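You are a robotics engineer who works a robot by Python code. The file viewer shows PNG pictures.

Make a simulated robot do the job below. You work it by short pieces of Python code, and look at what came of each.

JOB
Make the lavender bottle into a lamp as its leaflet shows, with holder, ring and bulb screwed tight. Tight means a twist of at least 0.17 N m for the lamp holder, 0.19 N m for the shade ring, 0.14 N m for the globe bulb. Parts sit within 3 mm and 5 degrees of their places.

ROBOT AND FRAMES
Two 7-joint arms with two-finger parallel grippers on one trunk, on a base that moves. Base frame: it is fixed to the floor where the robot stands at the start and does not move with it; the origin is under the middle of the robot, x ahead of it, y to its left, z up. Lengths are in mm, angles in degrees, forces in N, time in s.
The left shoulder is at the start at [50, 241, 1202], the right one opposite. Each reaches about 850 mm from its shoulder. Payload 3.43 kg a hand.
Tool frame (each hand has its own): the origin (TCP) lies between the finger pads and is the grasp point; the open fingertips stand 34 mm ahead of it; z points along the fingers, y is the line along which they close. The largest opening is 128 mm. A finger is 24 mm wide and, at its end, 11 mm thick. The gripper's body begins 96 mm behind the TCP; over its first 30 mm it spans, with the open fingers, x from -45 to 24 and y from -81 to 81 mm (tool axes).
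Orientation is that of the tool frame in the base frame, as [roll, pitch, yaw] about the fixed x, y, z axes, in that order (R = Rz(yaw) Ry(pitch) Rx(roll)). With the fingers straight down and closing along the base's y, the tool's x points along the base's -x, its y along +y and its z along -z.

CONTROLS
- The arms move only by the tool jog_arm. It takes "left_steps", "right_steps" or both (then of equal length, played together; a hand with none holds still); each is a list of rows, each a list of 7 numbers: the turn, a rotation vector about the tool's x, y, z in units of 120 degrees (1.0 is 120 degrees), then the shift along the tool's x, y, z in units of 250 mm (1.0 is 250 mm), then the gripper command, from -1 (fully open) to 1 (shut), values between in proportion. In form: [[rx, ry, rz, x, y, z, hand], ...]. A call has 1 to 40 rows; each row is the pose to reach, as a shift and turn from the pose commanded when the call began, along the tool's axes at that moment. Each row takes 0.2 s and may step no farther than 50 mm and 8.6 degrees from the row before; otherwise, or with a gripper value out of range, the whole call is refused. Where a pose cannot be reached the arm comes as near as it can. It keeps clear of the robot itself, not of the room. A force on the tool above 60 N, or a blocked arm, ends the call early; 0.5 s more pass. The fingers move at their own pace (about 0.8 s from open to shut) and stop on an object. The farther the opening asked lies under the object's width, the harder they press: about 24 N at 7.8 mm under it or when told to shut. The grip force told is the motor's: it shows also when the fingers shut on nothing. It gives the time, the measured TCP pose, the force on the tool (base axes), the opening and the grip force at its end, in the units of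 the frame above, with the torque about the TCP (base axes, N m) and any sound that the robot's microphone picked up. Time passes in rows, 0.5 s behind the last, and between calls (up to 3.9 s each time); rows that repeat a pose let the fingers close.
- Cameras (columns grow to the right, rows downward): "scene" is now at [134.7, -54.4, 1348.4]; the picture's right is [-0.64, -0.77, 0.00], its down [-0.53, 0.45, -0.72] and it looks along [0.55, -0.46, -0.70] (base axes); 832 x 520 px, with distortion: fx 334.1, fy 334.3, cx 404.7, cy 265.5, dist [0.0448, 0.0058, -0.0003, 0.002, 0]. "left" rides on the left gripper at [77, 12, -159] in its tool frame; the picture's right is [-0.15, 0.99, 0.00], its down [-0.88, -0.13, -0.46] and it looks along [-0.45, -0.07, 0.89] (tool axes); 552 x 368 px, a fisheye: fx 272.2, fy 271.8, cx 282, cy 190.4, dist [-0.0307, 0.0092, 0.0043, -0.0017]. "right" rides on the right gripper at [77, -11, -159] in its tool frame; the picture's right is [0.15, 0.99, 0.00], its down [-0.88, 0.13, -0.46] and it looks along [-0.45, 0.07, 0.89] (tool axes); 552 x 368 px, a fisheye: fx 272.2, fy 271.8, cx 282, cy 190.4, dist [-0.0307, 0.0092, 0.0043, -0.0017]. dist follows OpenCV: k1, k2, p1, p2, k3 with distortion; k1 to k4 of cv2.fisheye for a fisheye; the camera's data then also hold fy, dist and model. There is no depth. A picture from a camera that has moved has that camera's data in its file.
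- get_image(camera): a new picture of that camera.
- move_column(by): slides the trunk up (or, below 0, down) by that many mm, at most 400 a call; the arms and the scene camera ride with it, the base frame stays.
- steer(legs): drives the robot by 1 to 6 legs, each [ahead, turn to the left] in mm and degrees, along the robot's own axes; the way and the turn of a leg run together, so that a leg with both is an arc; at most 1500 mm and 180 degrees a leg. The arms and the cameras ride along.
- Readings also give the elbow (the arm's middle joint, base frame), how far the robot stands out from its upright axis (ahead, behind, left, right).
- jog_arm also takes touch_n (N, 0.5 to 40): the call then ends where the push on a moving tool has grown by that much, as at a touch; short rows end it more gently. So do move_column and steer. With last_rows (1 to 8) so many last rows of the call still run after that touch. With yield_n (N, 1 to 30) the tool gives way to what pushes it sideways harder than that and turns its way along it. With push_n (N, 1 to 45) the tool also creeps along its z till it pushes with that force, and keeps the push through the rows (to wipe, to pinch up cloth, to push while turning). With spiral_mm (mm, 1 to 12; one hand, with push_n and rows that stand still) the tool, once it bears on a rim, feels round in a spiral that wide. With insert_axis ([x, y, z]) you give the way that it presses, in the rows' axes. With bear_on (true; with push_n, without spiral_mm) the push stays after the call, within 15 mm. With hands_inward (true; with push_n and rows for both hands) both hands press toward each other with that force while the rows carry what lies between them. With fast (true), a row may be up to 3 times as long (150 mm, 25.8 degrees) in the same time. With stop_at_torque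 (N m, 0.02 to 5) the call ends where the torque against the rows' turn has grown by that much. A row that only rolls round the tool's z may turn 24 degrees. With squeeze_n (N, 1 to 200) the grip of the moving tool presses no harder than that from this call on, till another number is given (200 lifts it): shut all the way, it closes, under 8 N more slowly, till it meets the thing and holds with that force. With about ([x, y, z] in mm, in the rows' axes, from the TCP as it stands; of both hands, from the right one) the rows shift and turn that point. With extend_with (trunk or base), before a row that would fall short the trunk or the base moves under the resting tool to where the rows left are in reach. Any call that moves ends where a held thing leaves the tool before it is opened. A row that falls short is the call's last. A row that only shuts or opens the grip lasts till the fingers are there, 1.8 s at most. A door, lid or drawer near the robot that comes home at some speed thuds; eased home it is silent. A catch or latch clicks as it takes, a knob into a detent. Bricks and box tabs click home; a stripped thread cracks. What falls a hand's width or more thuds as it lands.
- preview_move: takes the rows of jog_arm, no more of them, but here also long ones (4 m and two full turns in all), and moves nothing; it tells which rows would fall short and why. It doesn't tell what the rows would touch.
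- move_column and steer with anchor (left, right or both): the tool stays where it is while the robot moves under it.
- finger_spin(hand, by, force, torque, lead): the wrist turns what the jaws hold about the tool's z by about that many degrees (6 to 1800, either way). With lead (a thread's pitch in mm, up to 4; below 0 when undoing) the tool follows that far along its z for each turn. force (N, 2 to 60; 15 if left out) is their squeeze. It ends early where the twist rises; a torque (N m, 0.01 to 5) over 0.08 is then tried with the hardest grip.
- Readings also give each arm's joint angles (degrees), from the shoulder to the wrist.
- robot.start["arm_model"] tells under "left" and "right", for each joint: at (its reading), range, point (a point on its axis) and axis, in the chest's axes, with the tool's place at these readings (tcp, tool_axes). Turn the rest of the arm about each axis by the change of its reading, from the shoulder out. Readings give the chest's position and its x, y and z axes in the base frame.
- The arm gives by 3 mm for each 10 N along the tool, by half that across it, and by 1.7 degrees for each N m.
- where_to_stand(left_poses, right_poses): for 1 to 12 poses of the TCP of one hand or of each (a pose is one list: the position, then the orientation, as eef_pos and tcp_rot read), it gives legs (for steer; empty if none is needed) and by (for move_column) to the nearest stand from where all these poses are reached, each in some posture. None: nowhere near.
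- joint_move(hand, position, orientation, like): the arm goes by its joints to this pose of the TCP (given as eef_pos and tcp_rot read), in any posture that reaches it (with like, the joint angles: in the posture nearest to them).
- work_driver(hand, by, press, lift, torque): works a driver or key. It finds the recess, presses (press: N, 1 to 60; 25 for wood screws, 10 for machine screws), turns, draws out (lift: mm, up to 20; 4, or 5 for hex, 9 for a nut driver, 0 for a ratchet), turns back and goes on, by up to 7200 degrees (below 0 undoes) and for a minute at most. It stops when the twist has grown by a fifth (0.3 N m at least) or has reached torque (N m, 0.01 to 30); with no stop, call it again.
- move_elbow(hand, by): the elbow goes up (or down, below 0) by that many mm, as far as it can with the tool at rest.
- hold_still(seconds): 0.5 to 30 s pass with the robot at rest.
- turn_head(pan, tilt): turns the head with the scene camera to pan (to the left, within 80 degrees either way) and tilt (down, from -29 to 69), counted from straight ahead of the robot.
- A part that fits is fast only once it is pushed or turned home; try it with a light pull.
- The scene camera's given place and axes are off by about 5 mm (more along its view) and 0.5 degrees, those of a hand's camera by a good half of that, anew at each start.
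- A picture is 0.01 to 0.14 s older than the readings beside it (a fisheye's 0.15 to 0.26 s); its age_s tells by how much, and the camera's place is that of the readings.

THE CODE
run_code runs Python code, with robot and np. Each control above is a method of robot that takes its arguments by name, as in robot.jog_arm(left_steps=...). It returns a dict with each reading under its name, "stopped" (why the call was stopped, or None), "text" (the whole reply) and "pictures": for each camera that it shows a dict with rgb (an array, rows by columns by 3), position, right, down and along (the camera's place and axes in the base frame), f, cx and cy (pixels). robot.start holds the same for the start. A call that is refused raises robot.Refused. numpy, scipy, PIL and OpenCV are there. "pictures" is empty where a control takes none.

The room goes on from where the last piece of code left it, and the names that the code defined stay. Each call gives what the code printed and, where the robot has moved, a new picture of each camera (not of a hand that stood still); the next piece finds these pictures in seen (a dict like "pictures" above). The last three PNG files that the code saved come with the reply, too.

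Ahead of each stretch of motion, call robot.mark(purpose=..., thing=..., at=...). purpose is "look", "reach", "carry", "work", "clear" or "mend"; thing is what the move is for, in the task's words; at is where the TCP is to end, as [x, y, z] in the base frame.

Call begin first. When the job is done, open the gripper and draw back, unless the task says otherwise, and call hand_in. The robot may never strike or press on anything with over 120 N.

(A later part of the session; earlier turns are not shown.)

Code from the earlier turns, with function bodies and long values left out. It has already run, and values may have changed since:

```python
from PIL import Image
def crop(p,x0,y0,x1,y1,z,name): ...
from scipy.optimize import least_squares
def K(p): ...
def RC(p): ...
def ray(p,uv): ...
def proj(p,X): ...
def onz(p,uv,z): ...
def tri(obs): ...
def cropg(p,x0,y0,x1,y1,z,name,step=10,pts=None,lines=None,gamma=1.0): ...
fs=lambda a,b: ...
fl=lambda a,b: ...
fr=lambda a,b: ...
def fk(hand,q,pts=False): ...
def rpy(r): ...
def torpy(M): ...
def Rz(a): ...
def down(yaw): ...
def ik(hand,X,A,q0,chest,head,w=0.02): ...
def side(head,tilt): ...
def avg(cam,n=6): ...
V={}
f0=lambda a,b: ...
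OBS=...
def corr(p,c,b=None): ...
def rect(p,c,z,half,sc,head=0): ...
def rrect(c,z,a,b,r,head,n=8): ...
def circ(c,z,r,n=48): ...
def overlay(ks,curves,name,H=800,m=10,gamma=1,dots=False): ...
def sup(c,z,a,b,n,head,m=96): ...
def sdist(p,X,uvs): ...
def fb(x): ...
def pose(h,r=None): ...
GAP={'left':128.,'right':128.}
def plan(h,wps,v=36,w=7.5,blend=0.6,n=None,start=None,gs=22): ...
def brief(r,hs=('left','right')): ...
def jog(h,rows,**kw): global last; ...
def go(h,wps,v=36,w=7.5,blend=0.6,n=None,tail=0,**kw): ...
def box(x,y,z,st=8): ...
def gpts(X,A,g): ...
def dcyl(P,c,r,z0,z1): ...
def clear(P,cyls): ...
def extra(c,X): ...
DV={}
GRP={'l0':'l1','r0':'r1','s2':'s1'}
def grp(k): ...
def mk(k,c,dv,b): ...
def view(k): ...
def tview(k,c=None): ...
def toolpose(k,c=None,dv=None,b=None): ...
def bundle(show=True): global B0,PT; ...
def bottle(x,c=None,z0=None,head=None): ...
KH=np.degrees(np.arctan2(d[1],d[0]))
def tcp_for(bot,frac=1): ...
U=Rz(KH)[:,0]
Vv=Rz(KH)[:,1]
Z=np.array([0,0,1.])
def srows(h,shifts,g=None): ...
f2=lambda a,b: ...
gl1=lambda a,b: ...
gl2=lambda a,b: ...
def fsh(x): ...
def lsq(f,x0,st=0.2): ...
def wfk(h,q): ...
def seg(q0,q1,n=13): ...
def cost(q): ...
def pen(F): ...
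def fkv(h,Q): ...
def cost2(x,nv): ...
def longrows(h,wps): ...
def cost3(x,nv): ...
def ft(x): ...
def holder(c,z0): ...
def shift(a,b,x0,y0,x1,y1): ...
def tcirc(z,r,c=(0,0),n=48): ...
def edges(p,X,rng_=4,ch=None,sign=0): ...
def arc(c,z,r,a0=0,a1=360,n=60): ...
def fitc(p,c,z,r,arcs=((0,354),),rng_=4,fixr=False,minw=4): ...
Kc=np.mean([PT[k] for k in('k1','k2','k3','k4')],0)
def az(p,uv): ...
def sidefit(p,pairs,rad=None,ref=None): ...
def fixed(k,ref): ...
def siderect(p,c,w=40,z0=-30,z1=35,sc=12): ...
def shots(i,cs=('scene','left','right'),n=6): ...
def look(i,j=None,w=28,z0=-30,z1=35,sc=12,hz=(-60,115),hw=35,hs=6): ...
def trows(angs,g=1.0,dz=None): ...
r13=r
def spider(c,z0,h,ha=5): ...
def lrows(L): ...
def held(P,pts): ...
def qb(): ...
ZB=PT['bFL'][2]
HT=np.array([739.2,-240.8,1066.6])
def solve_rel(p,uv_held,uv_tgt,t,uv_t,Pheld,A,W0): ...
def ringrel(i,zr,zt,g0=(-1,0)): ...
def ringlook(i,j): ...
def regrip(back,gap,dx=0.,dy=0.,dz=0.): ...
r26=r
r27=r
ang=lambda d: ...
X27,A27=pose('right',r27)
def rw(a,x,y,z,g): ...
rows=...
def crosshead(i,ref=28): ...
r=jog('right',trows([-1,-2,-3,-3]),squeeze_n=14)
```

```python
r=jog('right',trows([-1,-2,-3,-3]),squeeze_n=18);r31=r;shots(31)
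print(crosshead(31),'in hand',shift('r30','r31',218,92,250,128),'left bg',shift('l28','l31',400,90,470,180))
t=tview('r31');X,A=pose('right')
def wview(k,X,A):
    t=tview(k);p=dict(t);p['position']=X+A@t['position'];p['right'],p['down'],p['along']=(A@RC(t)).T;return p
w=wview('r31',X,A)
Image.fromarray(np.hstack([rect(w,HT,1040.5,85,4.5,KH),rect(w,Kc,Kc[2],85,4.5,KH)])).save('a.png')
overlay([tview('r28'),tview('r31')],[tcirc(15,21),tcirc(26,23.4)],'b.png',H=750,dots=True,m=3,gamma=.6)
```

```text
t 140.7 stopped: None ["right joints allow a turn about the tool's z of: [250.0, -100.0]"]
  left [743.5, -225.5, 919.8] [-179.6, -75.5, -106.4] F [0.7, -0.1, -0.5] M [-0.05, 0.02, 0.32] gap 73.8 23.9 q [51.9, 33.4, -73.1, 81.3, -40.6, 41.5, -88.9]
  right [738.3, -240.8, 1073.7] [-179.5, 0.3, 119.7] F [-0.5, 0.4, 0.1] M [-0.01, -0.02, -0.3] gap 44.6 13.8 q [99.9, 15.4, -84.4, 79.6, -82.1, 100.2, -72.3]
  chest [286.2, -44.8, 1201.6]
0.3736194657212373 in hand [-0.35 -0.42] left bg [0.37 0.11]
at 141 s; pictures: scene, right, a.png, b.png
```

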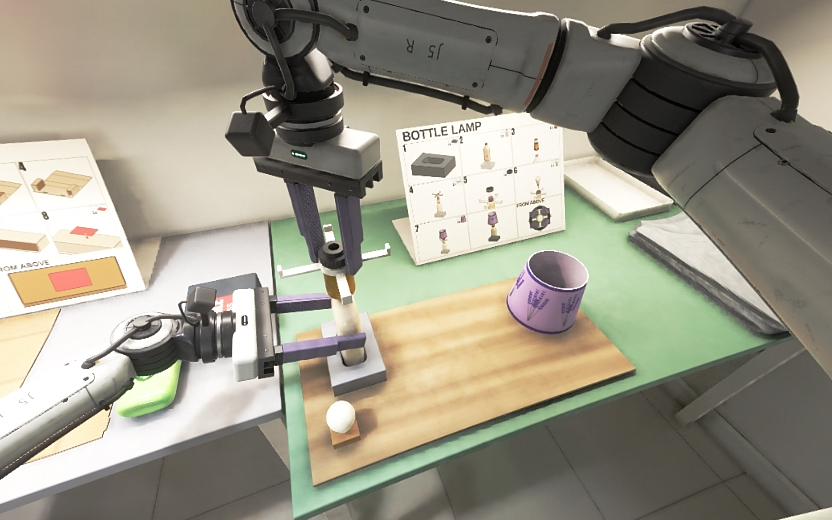

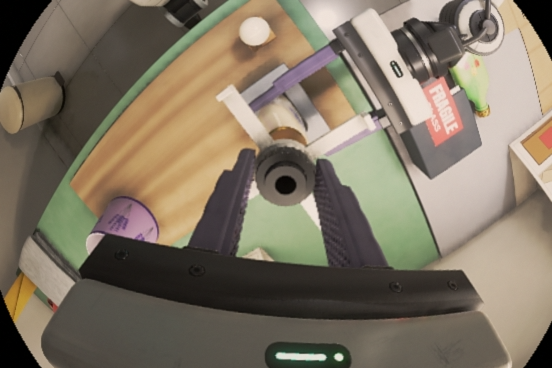

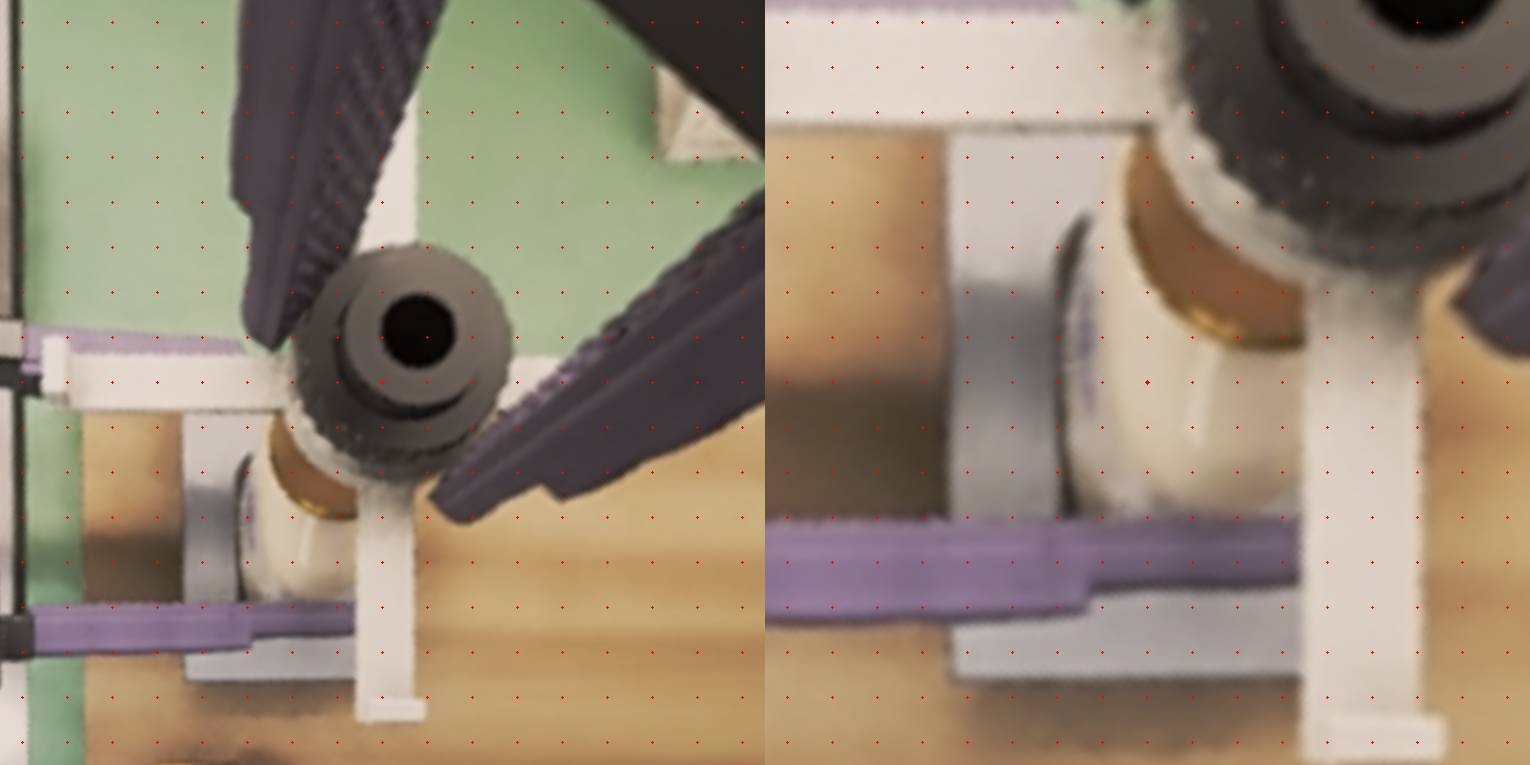

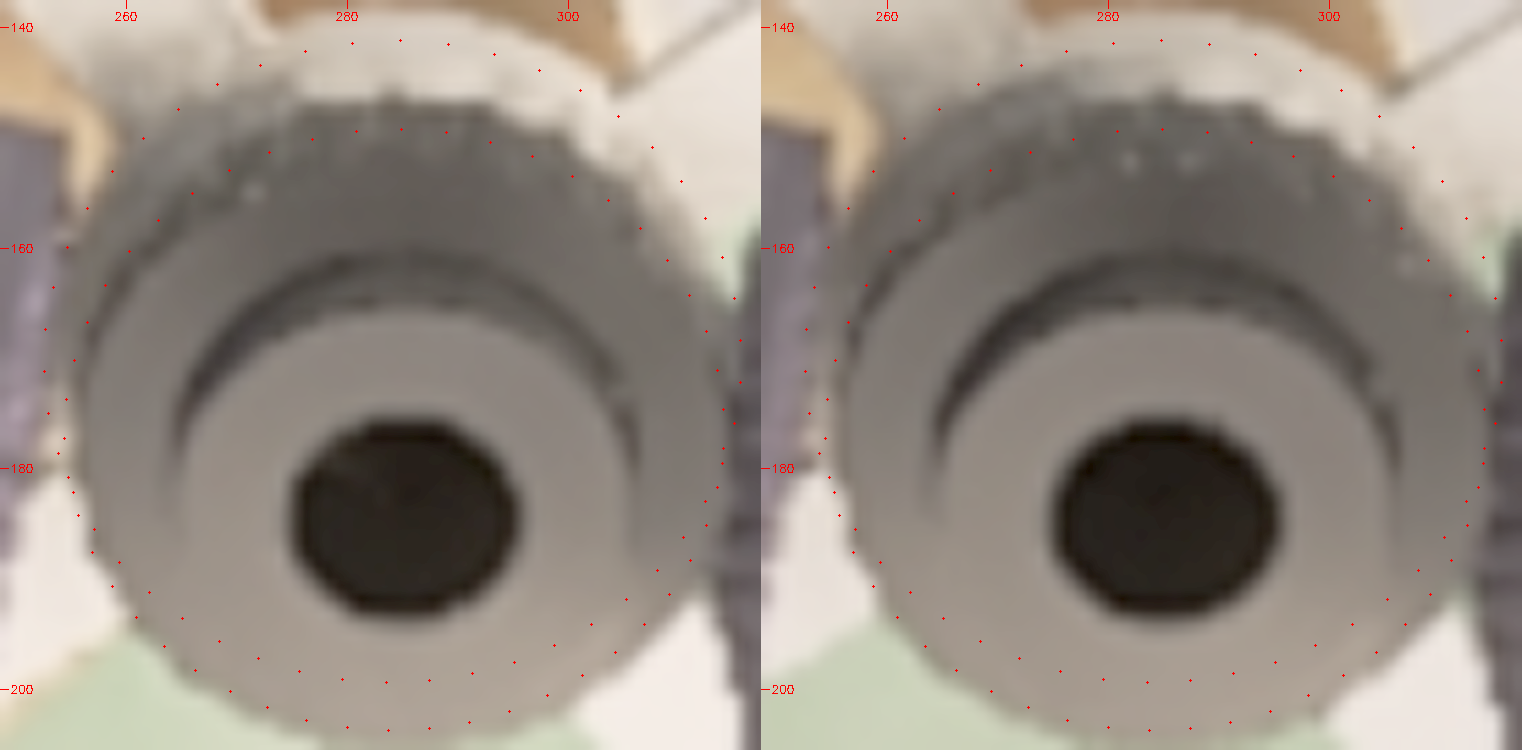

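```python
Bu=PT['bulb'];print(Bu,Bu@U,Bu@Vv,HT@U,HT@Vv)
def tb(k,r_,x,y,z):
    X,A=pose('right',r_);P=np.array([[a,b,c] for a in x for b in y for c in z]);return P@A.T+X
for k in('s13','s26','s27'): GRP[k]='s7'
ims=[]
for k,r_ in(('s13',r13),('s26',r26),('s27',r27)):
    cropg(V[k],235,80,405,250,3.6,'t.bmp',20,pts=proj(view(k),np.vstack([tb(k,r_,(-45,),np.arange(-20,21,5),(-110,-150)),tb(k,r_,(-25,25),(-75,75),(-96,-150))])),gamma=.6);ims.append(np.array(Image.open('t.bmp')))
Image.fromarray(np.hstack(ims)).save('a.png')
def bulbm(c): return [circ(c,c[2]+20.5*np.sin(a),20.5*np.cos(a)) for a in(-.6,0,.6)]+[circ(c,ZB+17,7),circ(c,ZB+22,11.5)]
overlay(['l2','s0'],bulbm(Bu),'b.png',H=600,dots=True)
X,A=pose('right');AB=down(KH)
wp=[(X+Z*50,down(-57),62),(np.r_[Bu[:2]-U[:2]*8,1105],AB,62),(np.r_[Bu[:2]-U[:2]*3,975],AB,62),(np.r_[Bu[:2],Bu[2]+17+34],AB,62)]
GAP['right']=58;rows,P=plan('right',wp,v=36,blend=0.55);rows=[[0.]*6+[1-58/64]]+rows
CY={'top':(HT,21,984,1067),'tipF':(HT-68*U,7,1035,1051),'tipL':(HT+68*Vv,7,1035,1051),'bulb':(Bu,21,809,882)};print(len(rows),clear(P,CY))
print(robot.preview_move(right_steps=rows)['text'])
Xl,Al=pose('left');G=box((-25,24),(-78,78),(-150,-96))@Al.T+Xl;print('left body u min',(G@U).min(),'v min',(G@Vv).min(),'z max',G[:,2].max())
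```

```text
[ 632.98 -166.91  862.08] 654.0404584962893 27.436599700304193 777.3431154487853 -11.788166285574752
16 {'top': np.float64(7.6), 'tipF': np.float64(3.4), 'tipL': np.float64(27.8), 'bulb': np.float64(10.3)}
every row is in reach
left body u min 695.8547488220938 v min 89.43150153662425 z max 980.7279702422018
at 141 s; pictures: scene, a.png, b.png
```

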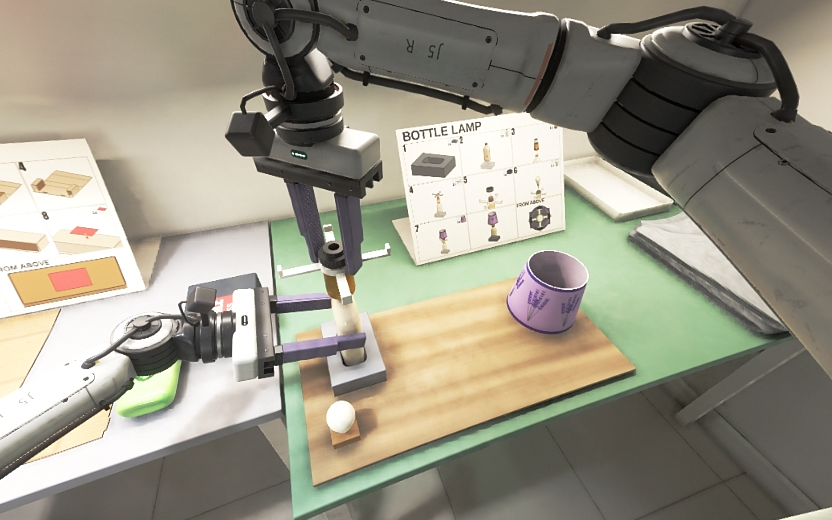

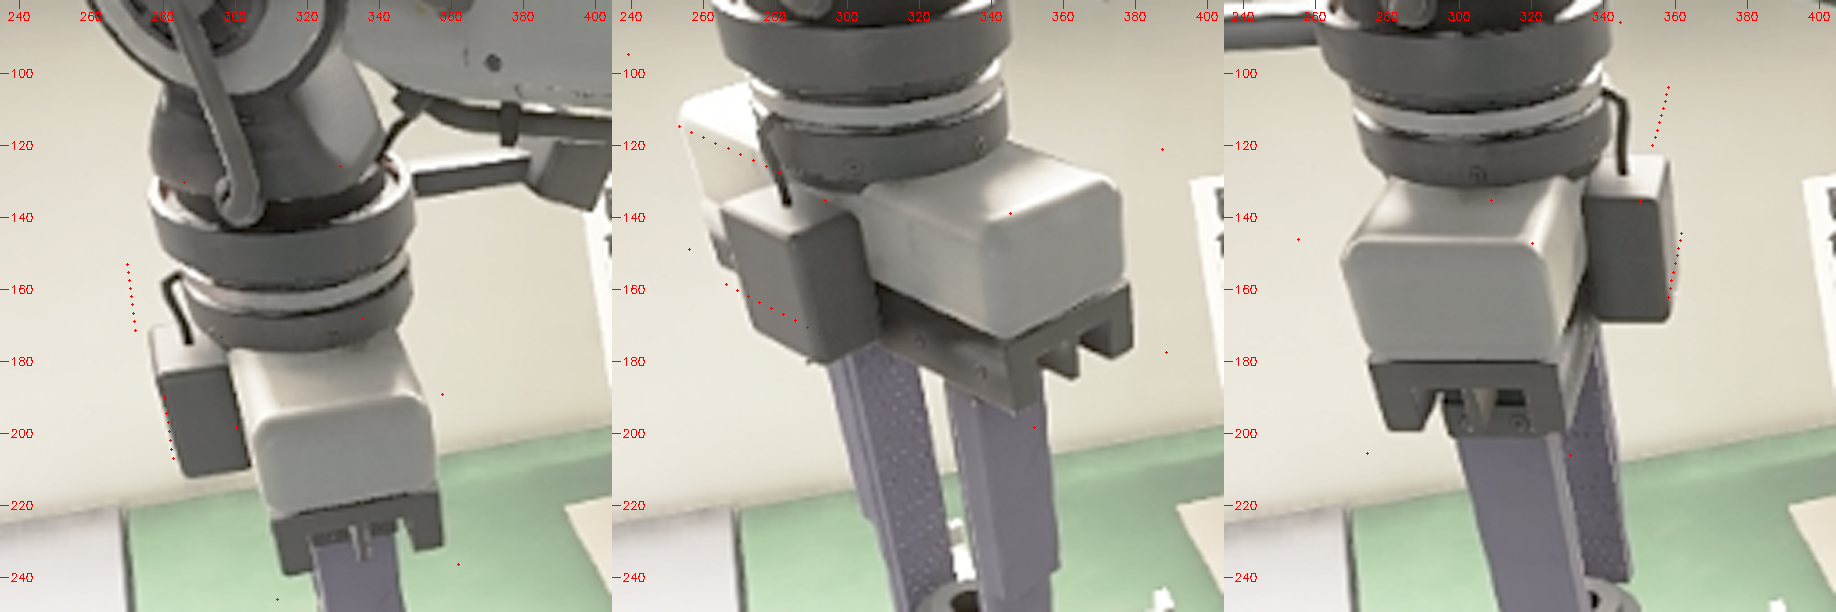

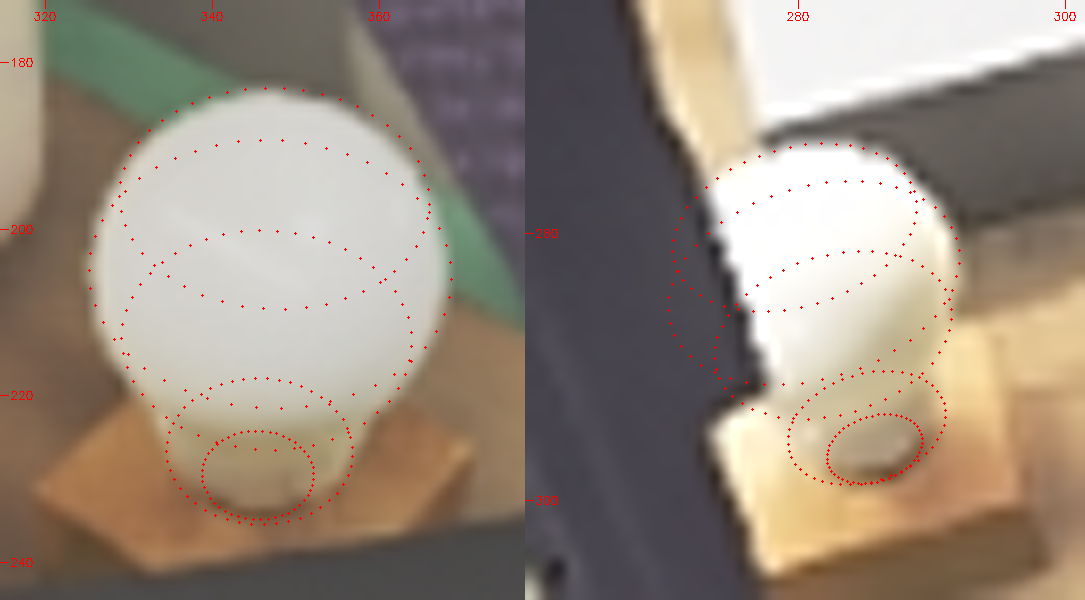

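```python
def gpts(X,A,g):
    P=np.vstack([box((-12,12),(g/2,g/2+12),(-96,34)),box((-12,12),(-g/2-12,-g/2),(-96,34)),box((-24,24),(-81,81),(-150,-96)),box((-45,-24),(-20,20),(-145,-96)),box((45,105),(-35,35),(-195,-145))]+[circ((0,0),z,40) for z in range(-280,-149,10)])
    return P@A.T+X
print(clear(P+[(np.r_[Bu[:2],z],AB,60) for z in(900,890,878)],CY))
robot.mark(purpose="reach",thing="globe bulb",at=[float(Bu[0]),float(Bu[1]),float(Bu[2]+17)])
r=jog('right',rows);r32=r;shots(32)
DV['r32']=np.zeros(6)
g1=cropg(V['r32'],160,60,420,280,4.5,'a.png',20,pts=proj(view('r32'),[PT[k] for k in('bulb','bFL','w1','w2','k1','k2','tFL')]))
```

```text
{'top': np.float64(7.6), 'tipF': np.float64(14.8), 'tipL': np.float64(27.8), 'bulb': np.float64(9.3)}
t 144.5 stopped: None ["right joints allow a turn about the tool's z of: [260.0, -80.0]"]
  left [743.3, -225.5, 919.8] [-179.1, -75.6, -107.5] F [0.0, -1.5, -1.0] M [-0.01, -0.07, -0.02] gap 73.8 24.0 q [52.1, 33.2, -73.1, 80.9, -40.6, 42.2, -89.2]
  right [631.9, -169.1, 912.4] [-179.9, -0.1, 163.0] F [-0.4, 0.4, 0.2] M [0.0, -0.03, 0.0] gap 62.1 0.1 q [86.9, 16.2, -96.5, 107.0, -95.0, 83.9, -89.7]
  chest [286.2, -44.8, 1201.4]
at 145 s; pictures: scene, right, a.png
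```

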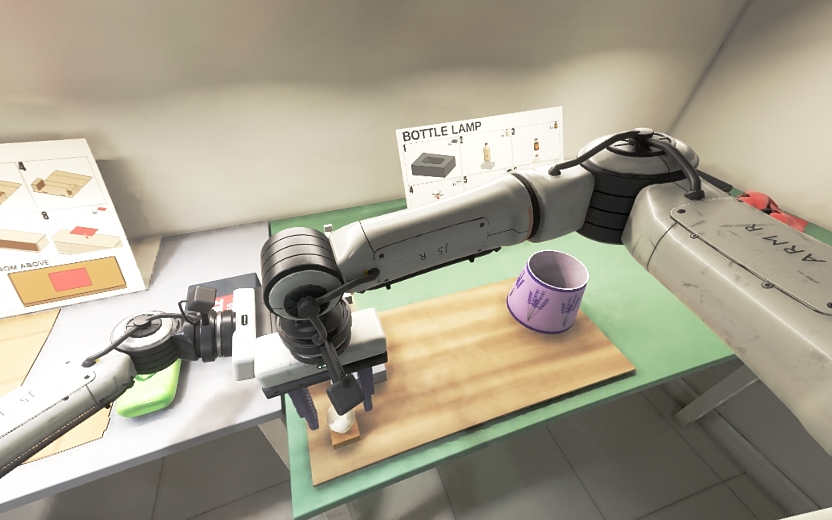

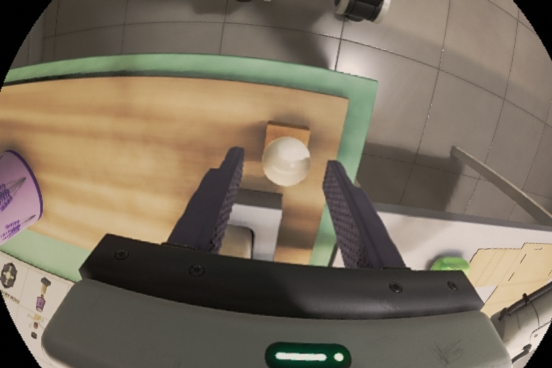

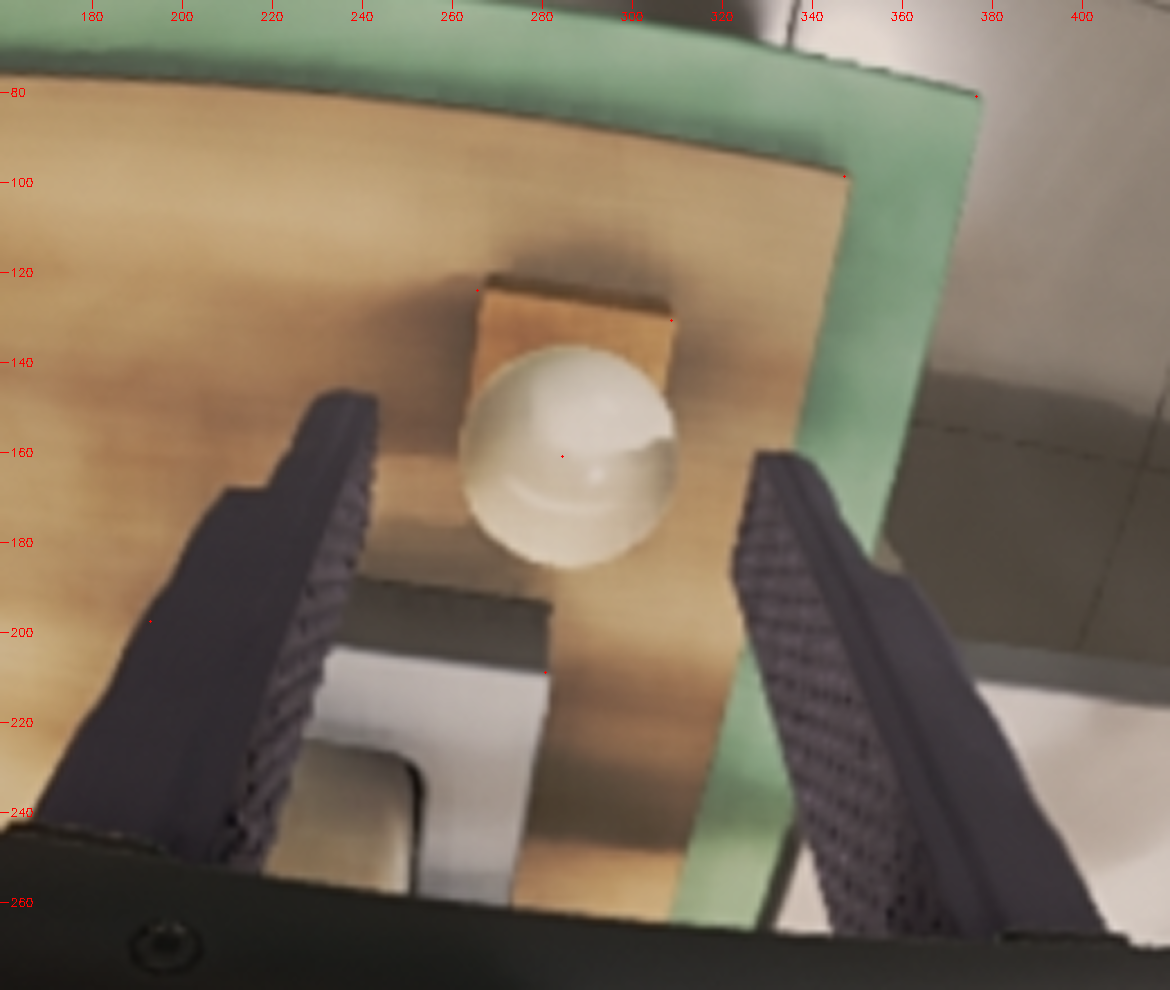

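```python
def limb(p,c,R,a0=0,a1=354,n=60):
    d=c-p['position'];L=np.linalg.norm(d);d/=L;e1=np.cross(p['down'],d);e1/=np.linalg.norm(e1);e2=np.cross(d,e1);al=np.arcsin(R/L);t=np.radians(np.linspace(a0,a1,n))[:,None]
    return p['position']+L*np.cos(al)*(np.cos(al)*d+np.sin(al)*(np.cos(t)*e1+np.sin(t)*e2))
def fits(p,c,R,arcs=((0,354),),rng_=3):
    c=np.array(c,float);L=np.linalg.norm(c-p['position'])
    for it in range(3):
        EW=[edges(p,limb(p,c,R,*a),rng_ if it==0 else 1.5) for a in arcs];E=np.vstack([e[0] for e in EW]);Wt=np.concatenate([e[1] for e in EW]);D=ray(p,E[Wt>4])
        def f(x): d=ray(p,x[:2]);return np.sin(np.arccos(np.clip(D@d,-1,1)))*L-x[2]
        rr=least_squares(f,np.r_[proj(p,c),R],loss='cauchy',f_scale=.3,diff_step=1e-4);c=p['position']+L*ray(p,rr.x[:2]);R=rr.x[2]
    return c,R,rr.x[:2],np.median(np.abs(rr.fun))
for k in('l1','l2','r10','r32'):
    o=fits(view(k),Bu,20.5,((130,410),) if k=='l2' else((0,354),));print(k,o);OBS['bulb'][k]=o[2]
for n_,uv in {'bFL':g1(850,173),'tFL':g1(985,95),'w1':g1(677,316),'w2':g1(483,288),'k1':g1(548,676),'k1b':g1(552,604)}.items(): OBS[n_]['r32']=uv
qb();Xt,At=toolpose('r32');Bu=PT['bulb'];o=At.T@(Bu-Xt);print(o,Xt,torpy(At),Bu,PT['bFL'][2])
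for k in('l2','r10','r32'): print(k,fits(view(k),Bu,20.5,((130,410),) if k=='l2' else((0,354),))[1])
```

```text
l1 (array([ 632.54, -166.96,  862.01]), np.float64(20.204569775052725), array([289.84, 105.68]), np.float64(0.16543608389144815))
l2 (array([ 633.47, -167.07,  861.68]), np.float64(19.948633948249576), array([346.71, 205.14]), np.float64(0.09519612977083547))
r10 (array([ 633.08, -167.03,  862.05]), np.float64(19.95330732682445), array([326.84,  37.06]), np.float64(0.12815347368299435))
r32 (array([ 633.03, -165.89,  862.05]), np.float64(20.200462173567267), array([285.83, 160.84]), np.float64(0.16230102197393848))
[ 0.21  1.55 48.72] [ 632.78 -168.14  910.44] [-179.83    0.12  162.95] [ 633.09 -166.77  861.71] 807.5538925822344
l2 19.97376511306992
r10 19.989730852331544
r32 20.08308731426052
at 145 s; pictures: none, as the robot has not moved
```

```python
r=jog('right',lrows([(.1,.6,5,62),(.2,1.3,15,58),(.2,1.3,25,54),(.2,1.3,30.3,52)]));r33=r;shots(33,('right',))
t=tview('r33');c,R,uv,e=fits(t,[0,0,18],20);c=t['position']+(c-t['position'])*20.05/R;print(c,R,e,onz(t,uv,18))
cropg(V['r33'],200,100,380,250,5,'a.png',20,pts=proj(t,limb(t,c,20)));
```

```text
t 145.9 stopped: None ["right joints allow a turn about the tool's z of: [270.0, -80.0]"]
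  left [743.3, -225.5, 919.8] [-179.1, -75.6, -107.5] F [-0.3, -0.6, -0.8] M [0.0, -0.09, -0.01] gap 73.8 23.8 q [52.1, 33.2, -73.1, 80.9, -40.6, 42.2, -89.2]
  right [631.9, -167.0, 879.3] [-180.0, 0.0, 163.3] F [0.4, -0.1, 0.0] M [0.02, 0.01, 0.01] gap 50.7 0.0 q [84.0, 15.4, -99.1, 105.4, -98.5, 81.4, -90.2]
  chest [286.2, -44.8, 1201.4]
[-0.67 -0.2  17.75] 20.047842379132646 0.1452780347330478 [-0.78 -0.18 18.  ]
at 146 s; pictures: scene, right, a.png
```

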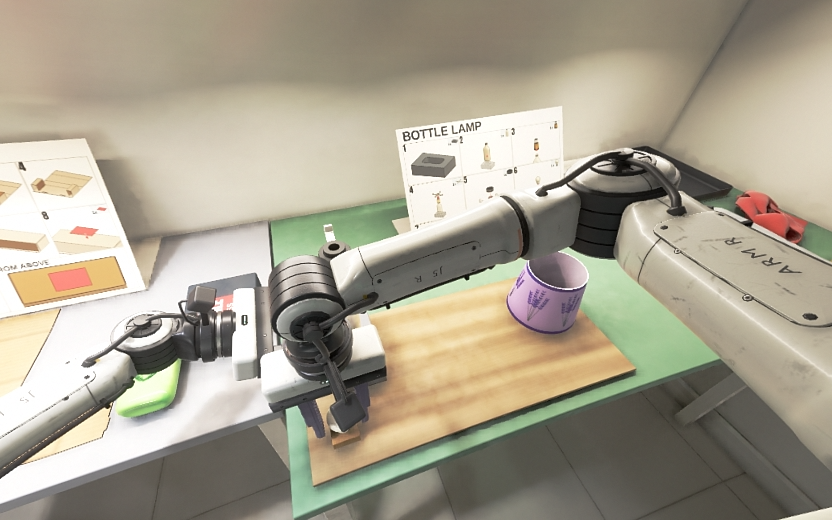

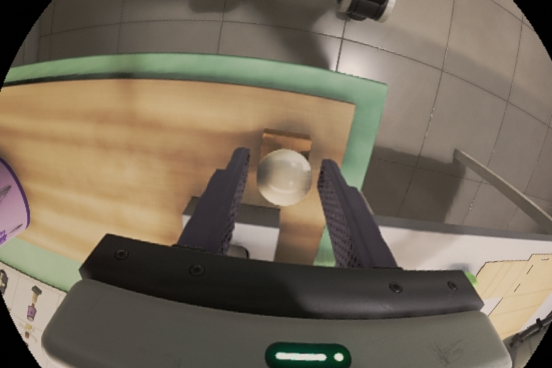

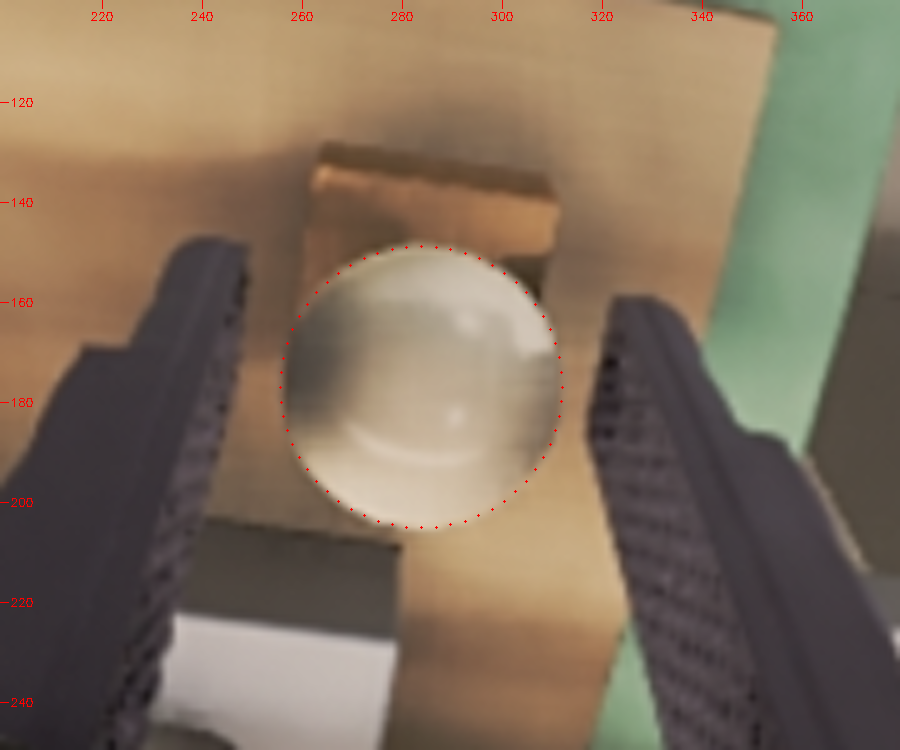

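```python
r=jog('right',lrows([(0,0,0,0)]),squeeze_n=10)
assert 35<r['right_finger_gap']<42
X,A=pose('right');AL=down(KH+8);T0=HT-AL@[-.6,0,72]
robot.mark(purpose="carry",thing="globe bulb",at=list(map(float,T0-Z*12)))
pre=lrows([(0,0,-z,0) for z in(2,7,15)])
wp=[(X+Z*50-U*1,A),(X+Z*170-U*6,A),(np.r_[X[:2]+U[:2]*10,1165],down(KH+3)),(T0+Z*40,AL),(T0+Z*11,AL)]
rows,P=plan('right',wp,v=36,blend=0.5,start=(X+Z*15,A))
rows=pre+[rw_[:5]+[rw_[5]-15/250,rw_[6]] for rw_ in rows]
CY.pop('bulb');print(len(rows),clear(P,CY),held(P,np.vstack([circ((0,0),72,7),circ((0,0),18,20)])))
pv=robot.preview_move(right_steps=rows)['text'];print(pv);assert 'every row' in pv
r=jog('right',rows);r34=r;shots(34)
t=tview('r34');c,R,uv,e=fits(t,[0,0,18],20,((30,150),(210,330)));print(onz(t,uv,17.8),R,e)
g1=cropg(V['r34'],225,105,345,225,7,'a.png',10,gamma=.7)
f1=cropg(V['s34'],280,170,380,285,9,'b.png',10)
X34,A34=pose('right');print(A34.T@(HT-X34))
```

```text
t 147.1 stopped: None ['left_mean force: [-0.14, 0.25, -0.93]', 'right_mean force: [0.09, 0.13, 0.05]', "right joints allow a turn about the tool's z of: [270.0, -80.0]"]
  left [743.3, -225.5, 919.8] [-179.1, -75.5, -107.5] F [0.8, -0.7, -2.1] M [-0.04, -0.03, -0.01] gap 73.8 23.9 q [52.1, 33.2, -73.1, 80.9, -40.6, 42.2, -89.2]
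  right [632.1, -167.1, 879.1] [-180.0, 0.0, 163.3] F [0.5, 0.3, -0.1] M [-0.01, -0.03, 0.0] gap 38.3 8.8 q [84.0, 15.4, -99.1, 105.3, -98.5, 81.4, -90.3]
  chest [286.2, -44.8, 1201.4]
17 {'top': np.float64(48.6), 'tipF': np.float64(15.2), 'tipL': np.float64(73.1)} {'top': np.float64(10.6), 'tipF': np.float64(43.7), 'tipL': np.float64(60.3)}
every row is in reach
t 150.9 stopped: None ["right joints allow a turn about the tool's z of: [320.0, -40.0]"]
  left [743.3, -225.5, 919.8] [-179.2, -75.5, -107.4] F [-0.3, 0.6, -0.7] M [-0.02, -0.07, -0.01] gap 73.8 23.8 q [52.1, 33.2, -73.1, 80.9, -40.6, 42.2, -89.1]
  right [741.0, -241.4, 1151.2] [180.0, -0.1, 170.8] F [1.0, -1.0, -0.3] M [-0.01, -0.04, -0.01] gap 38.3 9.3 q [112.7, 13.0, -89.7, 71.5, -70.3, 102.0, -128.1]
  chest [286.2, -44.9, 1201.3]
[-0.53 -0.28 17.8 ] 20.266227563730315 0.23695987544058283
[ 1.73  0.3  84.6 ]
at 151 s; pictures: scene, right, a.png, b.png
```

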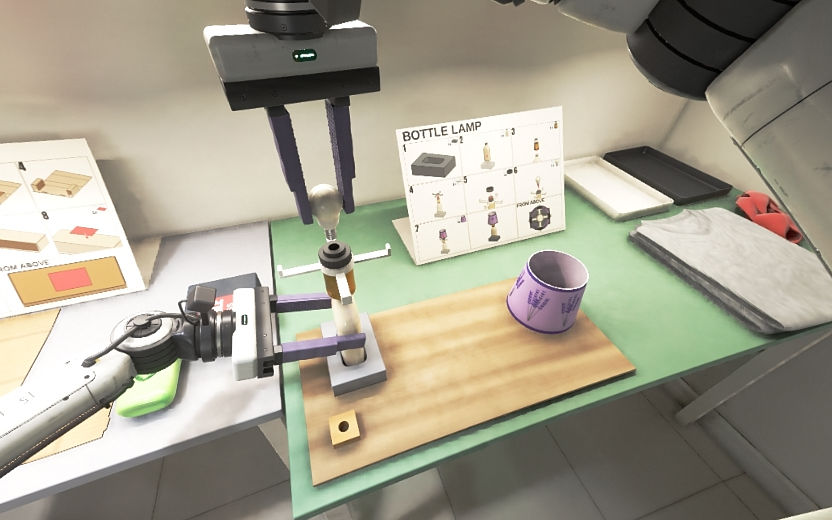

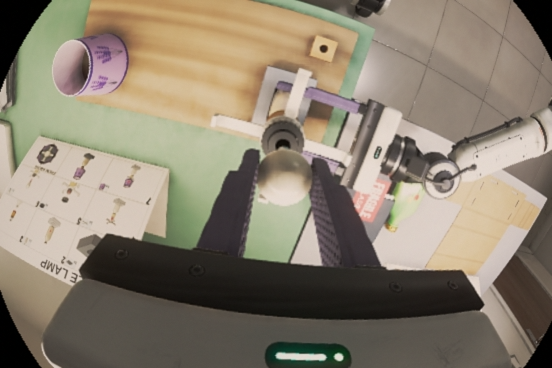

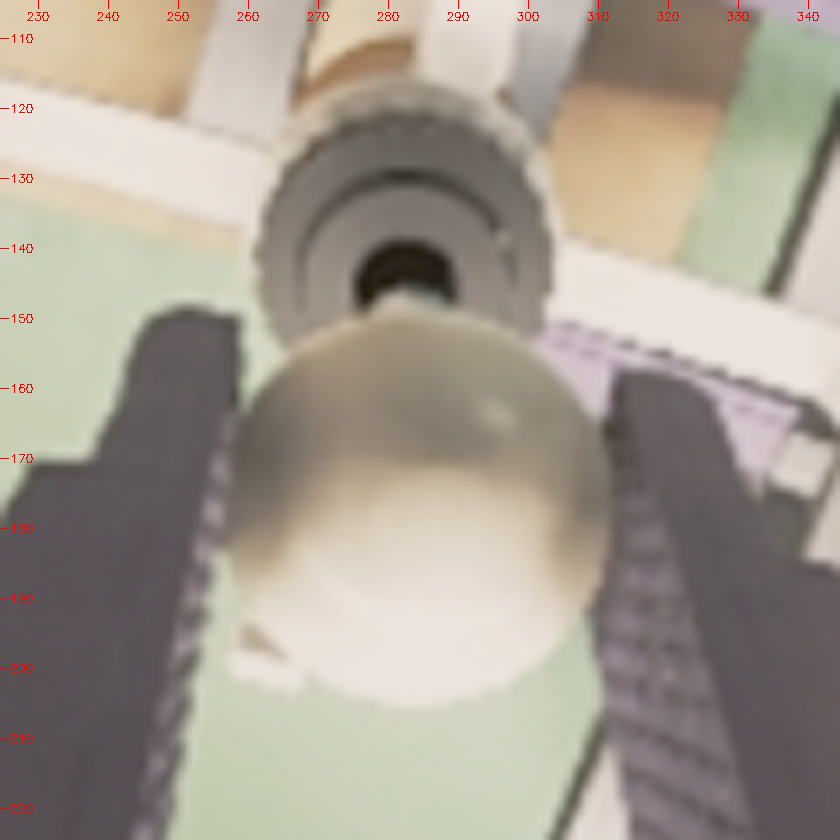

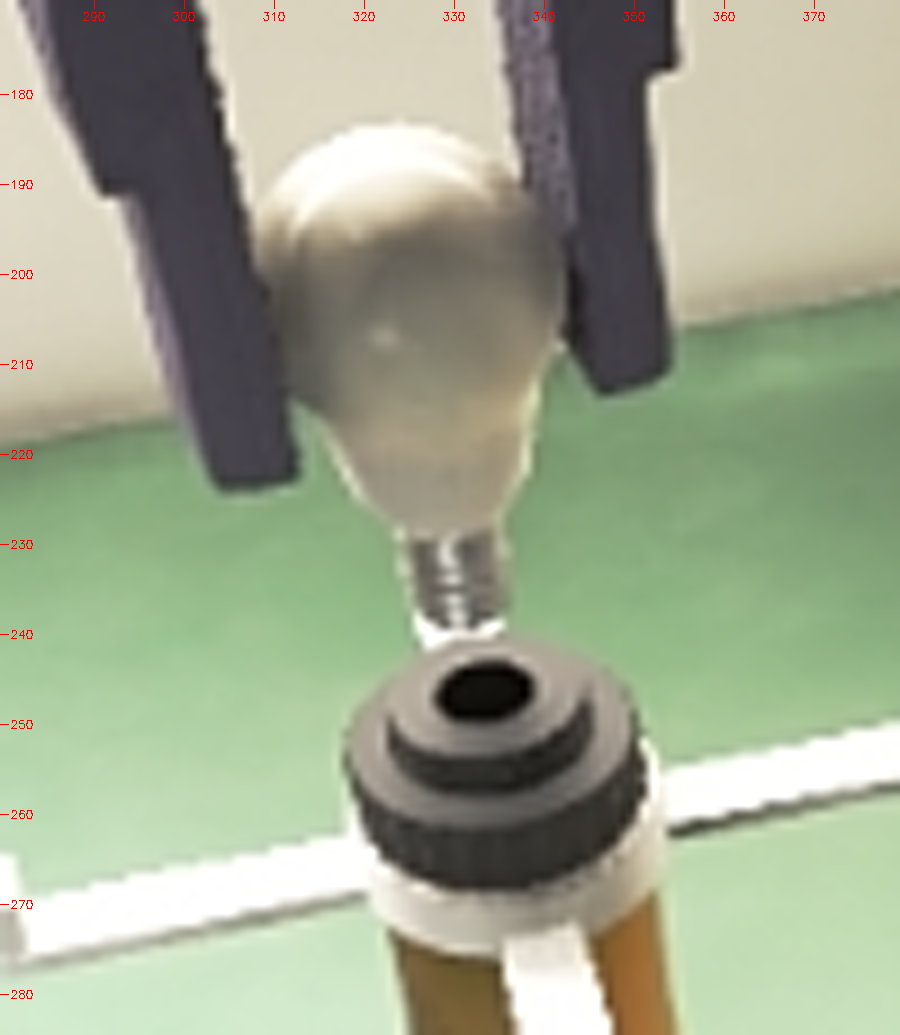

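```python
def bulbrel(i,zt,g0):
    GRP['s%d'%i]='s7';p=view('s%d'%i);t=tview('r%d'%i);X,A=pose('right')
    c_=fitc(p,HT,HT[2],7.15,((70,290),),rng_=2.5,fixr=False);uvH=proj(p,np.r_[c_[:2],HT[2]])
    cb,R,uvB,e=fits(p,X+A@[-.5,0,17.8],20,((205,335),(10,35),(135,160)),rng_=2.5)
    c3=fitc(t,g0,zt,7.15,((-85,85),),rng_=2.5,fixr=True);c4=fitc(t,c3,zt+9,20.8,((60,110),(250,300)),rng_=2,fixr=True);print(c_,R,e,c3,c4)
    overlay([t],[tcirc(zt,14,c3),tcirc(zt,7.15,c3),tcirc(zt+9,20.8,c3),tcirc(69,6.7,(-.5,-.1))],'a.png',H=800,dots=True,m=8,gamma=.7)
    D,res=solve_rel(p,uvB,uvH,t,proj(t,[c3[0],c3[1],zt]),np.array([-.5,-.1,17.8]),A,HT)
    overlay([p],[circ(c_,HT[2],7.15),limb(p,cb,R)]+[circ(cb,cb[2]-d,6.7,24) for d in(37,51.2)],'b.png',H=900,dots=True,m=8)
    return D,res
print(bulbrel(34,84,(2,0)))
print(onz(t,g1(402,290),69))
```

```text
[ 738.17 -240.29    6.95    0.02] 19.357984406500197 0.6007956299282178 [ 1.39 -1.21  7.15  0.09] [ 1.97 -1.48 20.8   0.18]
(array([ 1.21, -0.52, 67.83]), array([-0.67,  0.01,  0.74, -0.02,  0.5 ,  0.25,  0.02, -0.1 , -0.15]))
[ 5.97 -2.34 69.  ]
at 151 s; pictures: a.png, b.png
```

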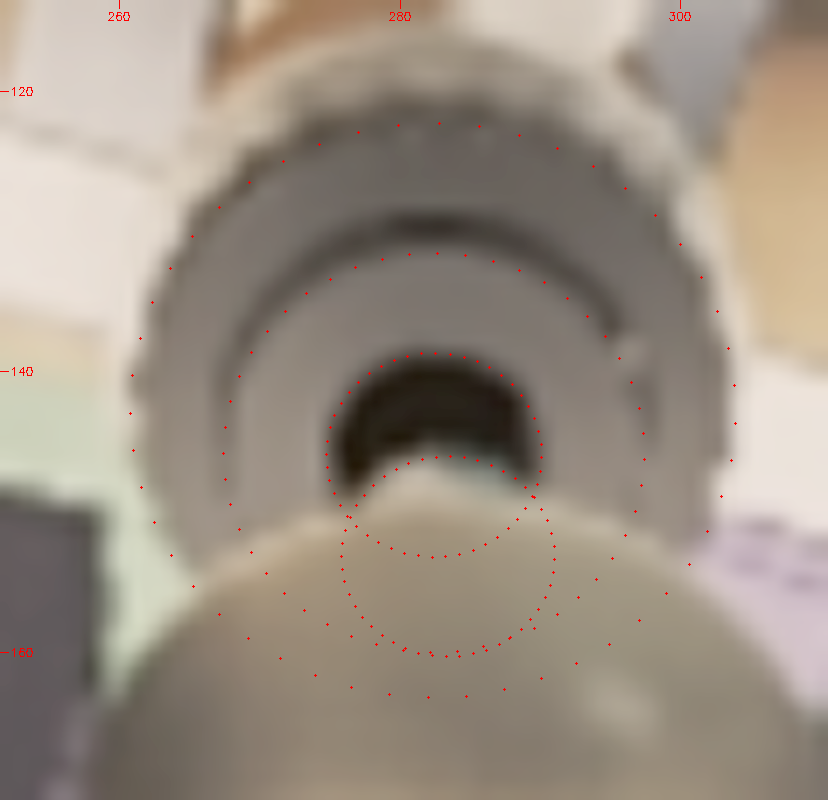

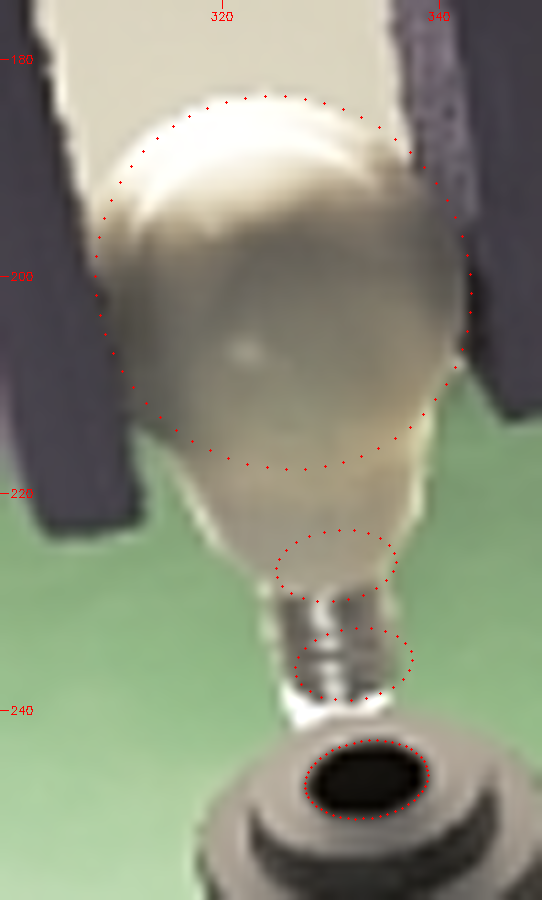

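```python
r=jog('right',lrows([(0,-.1,3,0),(0,-.2,8,0),(0,-.2,11,0),(0,-.2,12.5,0)]));r35=r;shots(35)
X,A=pose('right');print(A.T@(HT-X))
t=tview('r35');zt=72.5
c4=fitc(t,(0,-.5),zt+9,20.8,((40,85),(275,320)),rng_=2.5,fixr=True);c4b=fitc(tview('r34'),(1.5,-1.2),94,20.8,((40,85),(275,320)),rng_=2.5,fixr=True);print(c4,c4b,fitc(tview('r34'),(1.5,-1.2),85,7.15,((-85,85),),rng_=2,fixr=True))
overlay([t],[tcirc(zt,7.15,(-.4,-.7)),tcirc(zt,14,(-.4,-.7)),tcirc(zt+9,20.8,(-.4,-.7))],'a.png',H=800,dots=True,m=8,gamma=.7)
GRP['s35']='s7';Image.fromarray(np.hstack([siderect(view('s%d'%k),HT,30,-20,95,8) for k in (34,35)])).save('b.png')
print(shift('s34','s35',292,150,356,200))
```

```text
t 152.0 stopped: None ["right joints allow a turn about the tool's z of: [320.0, -40.0]"]
  left [743.3, -225.5, 919.8] [-179.2, -75.5, -107.4] F [0.0, -0.4, -0.7] M [0.01, -0.04, 0.0] gap 73.8 23.9 q [52.1, 33.2, -73.1, 80.9, -40.6, 42.2, -89.1]
  right [737.7, -241.1, 1140.1] [179.9, -0.1, 170.7] F [-0.1, 0.0, -0.9] M [0.04, 0.01, 0.01] gap 38.3 9.2 q [111.7, 13.8, -90.0, 73.4, -70.9, 100.7, -127.2]
  chest [286.2, -44.9, 1201.3]
[-1.56  0.41 73.5 ]
[ 2.39 -1.7  20.8   0.19] [ 2.51 -1.62 20.8   0.2 ] [ 1.11 -1.16  7.15  0.1 ]
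[-0.26 -5.28]
at 152 s; pictures: scene, right, a.png, b.png
```

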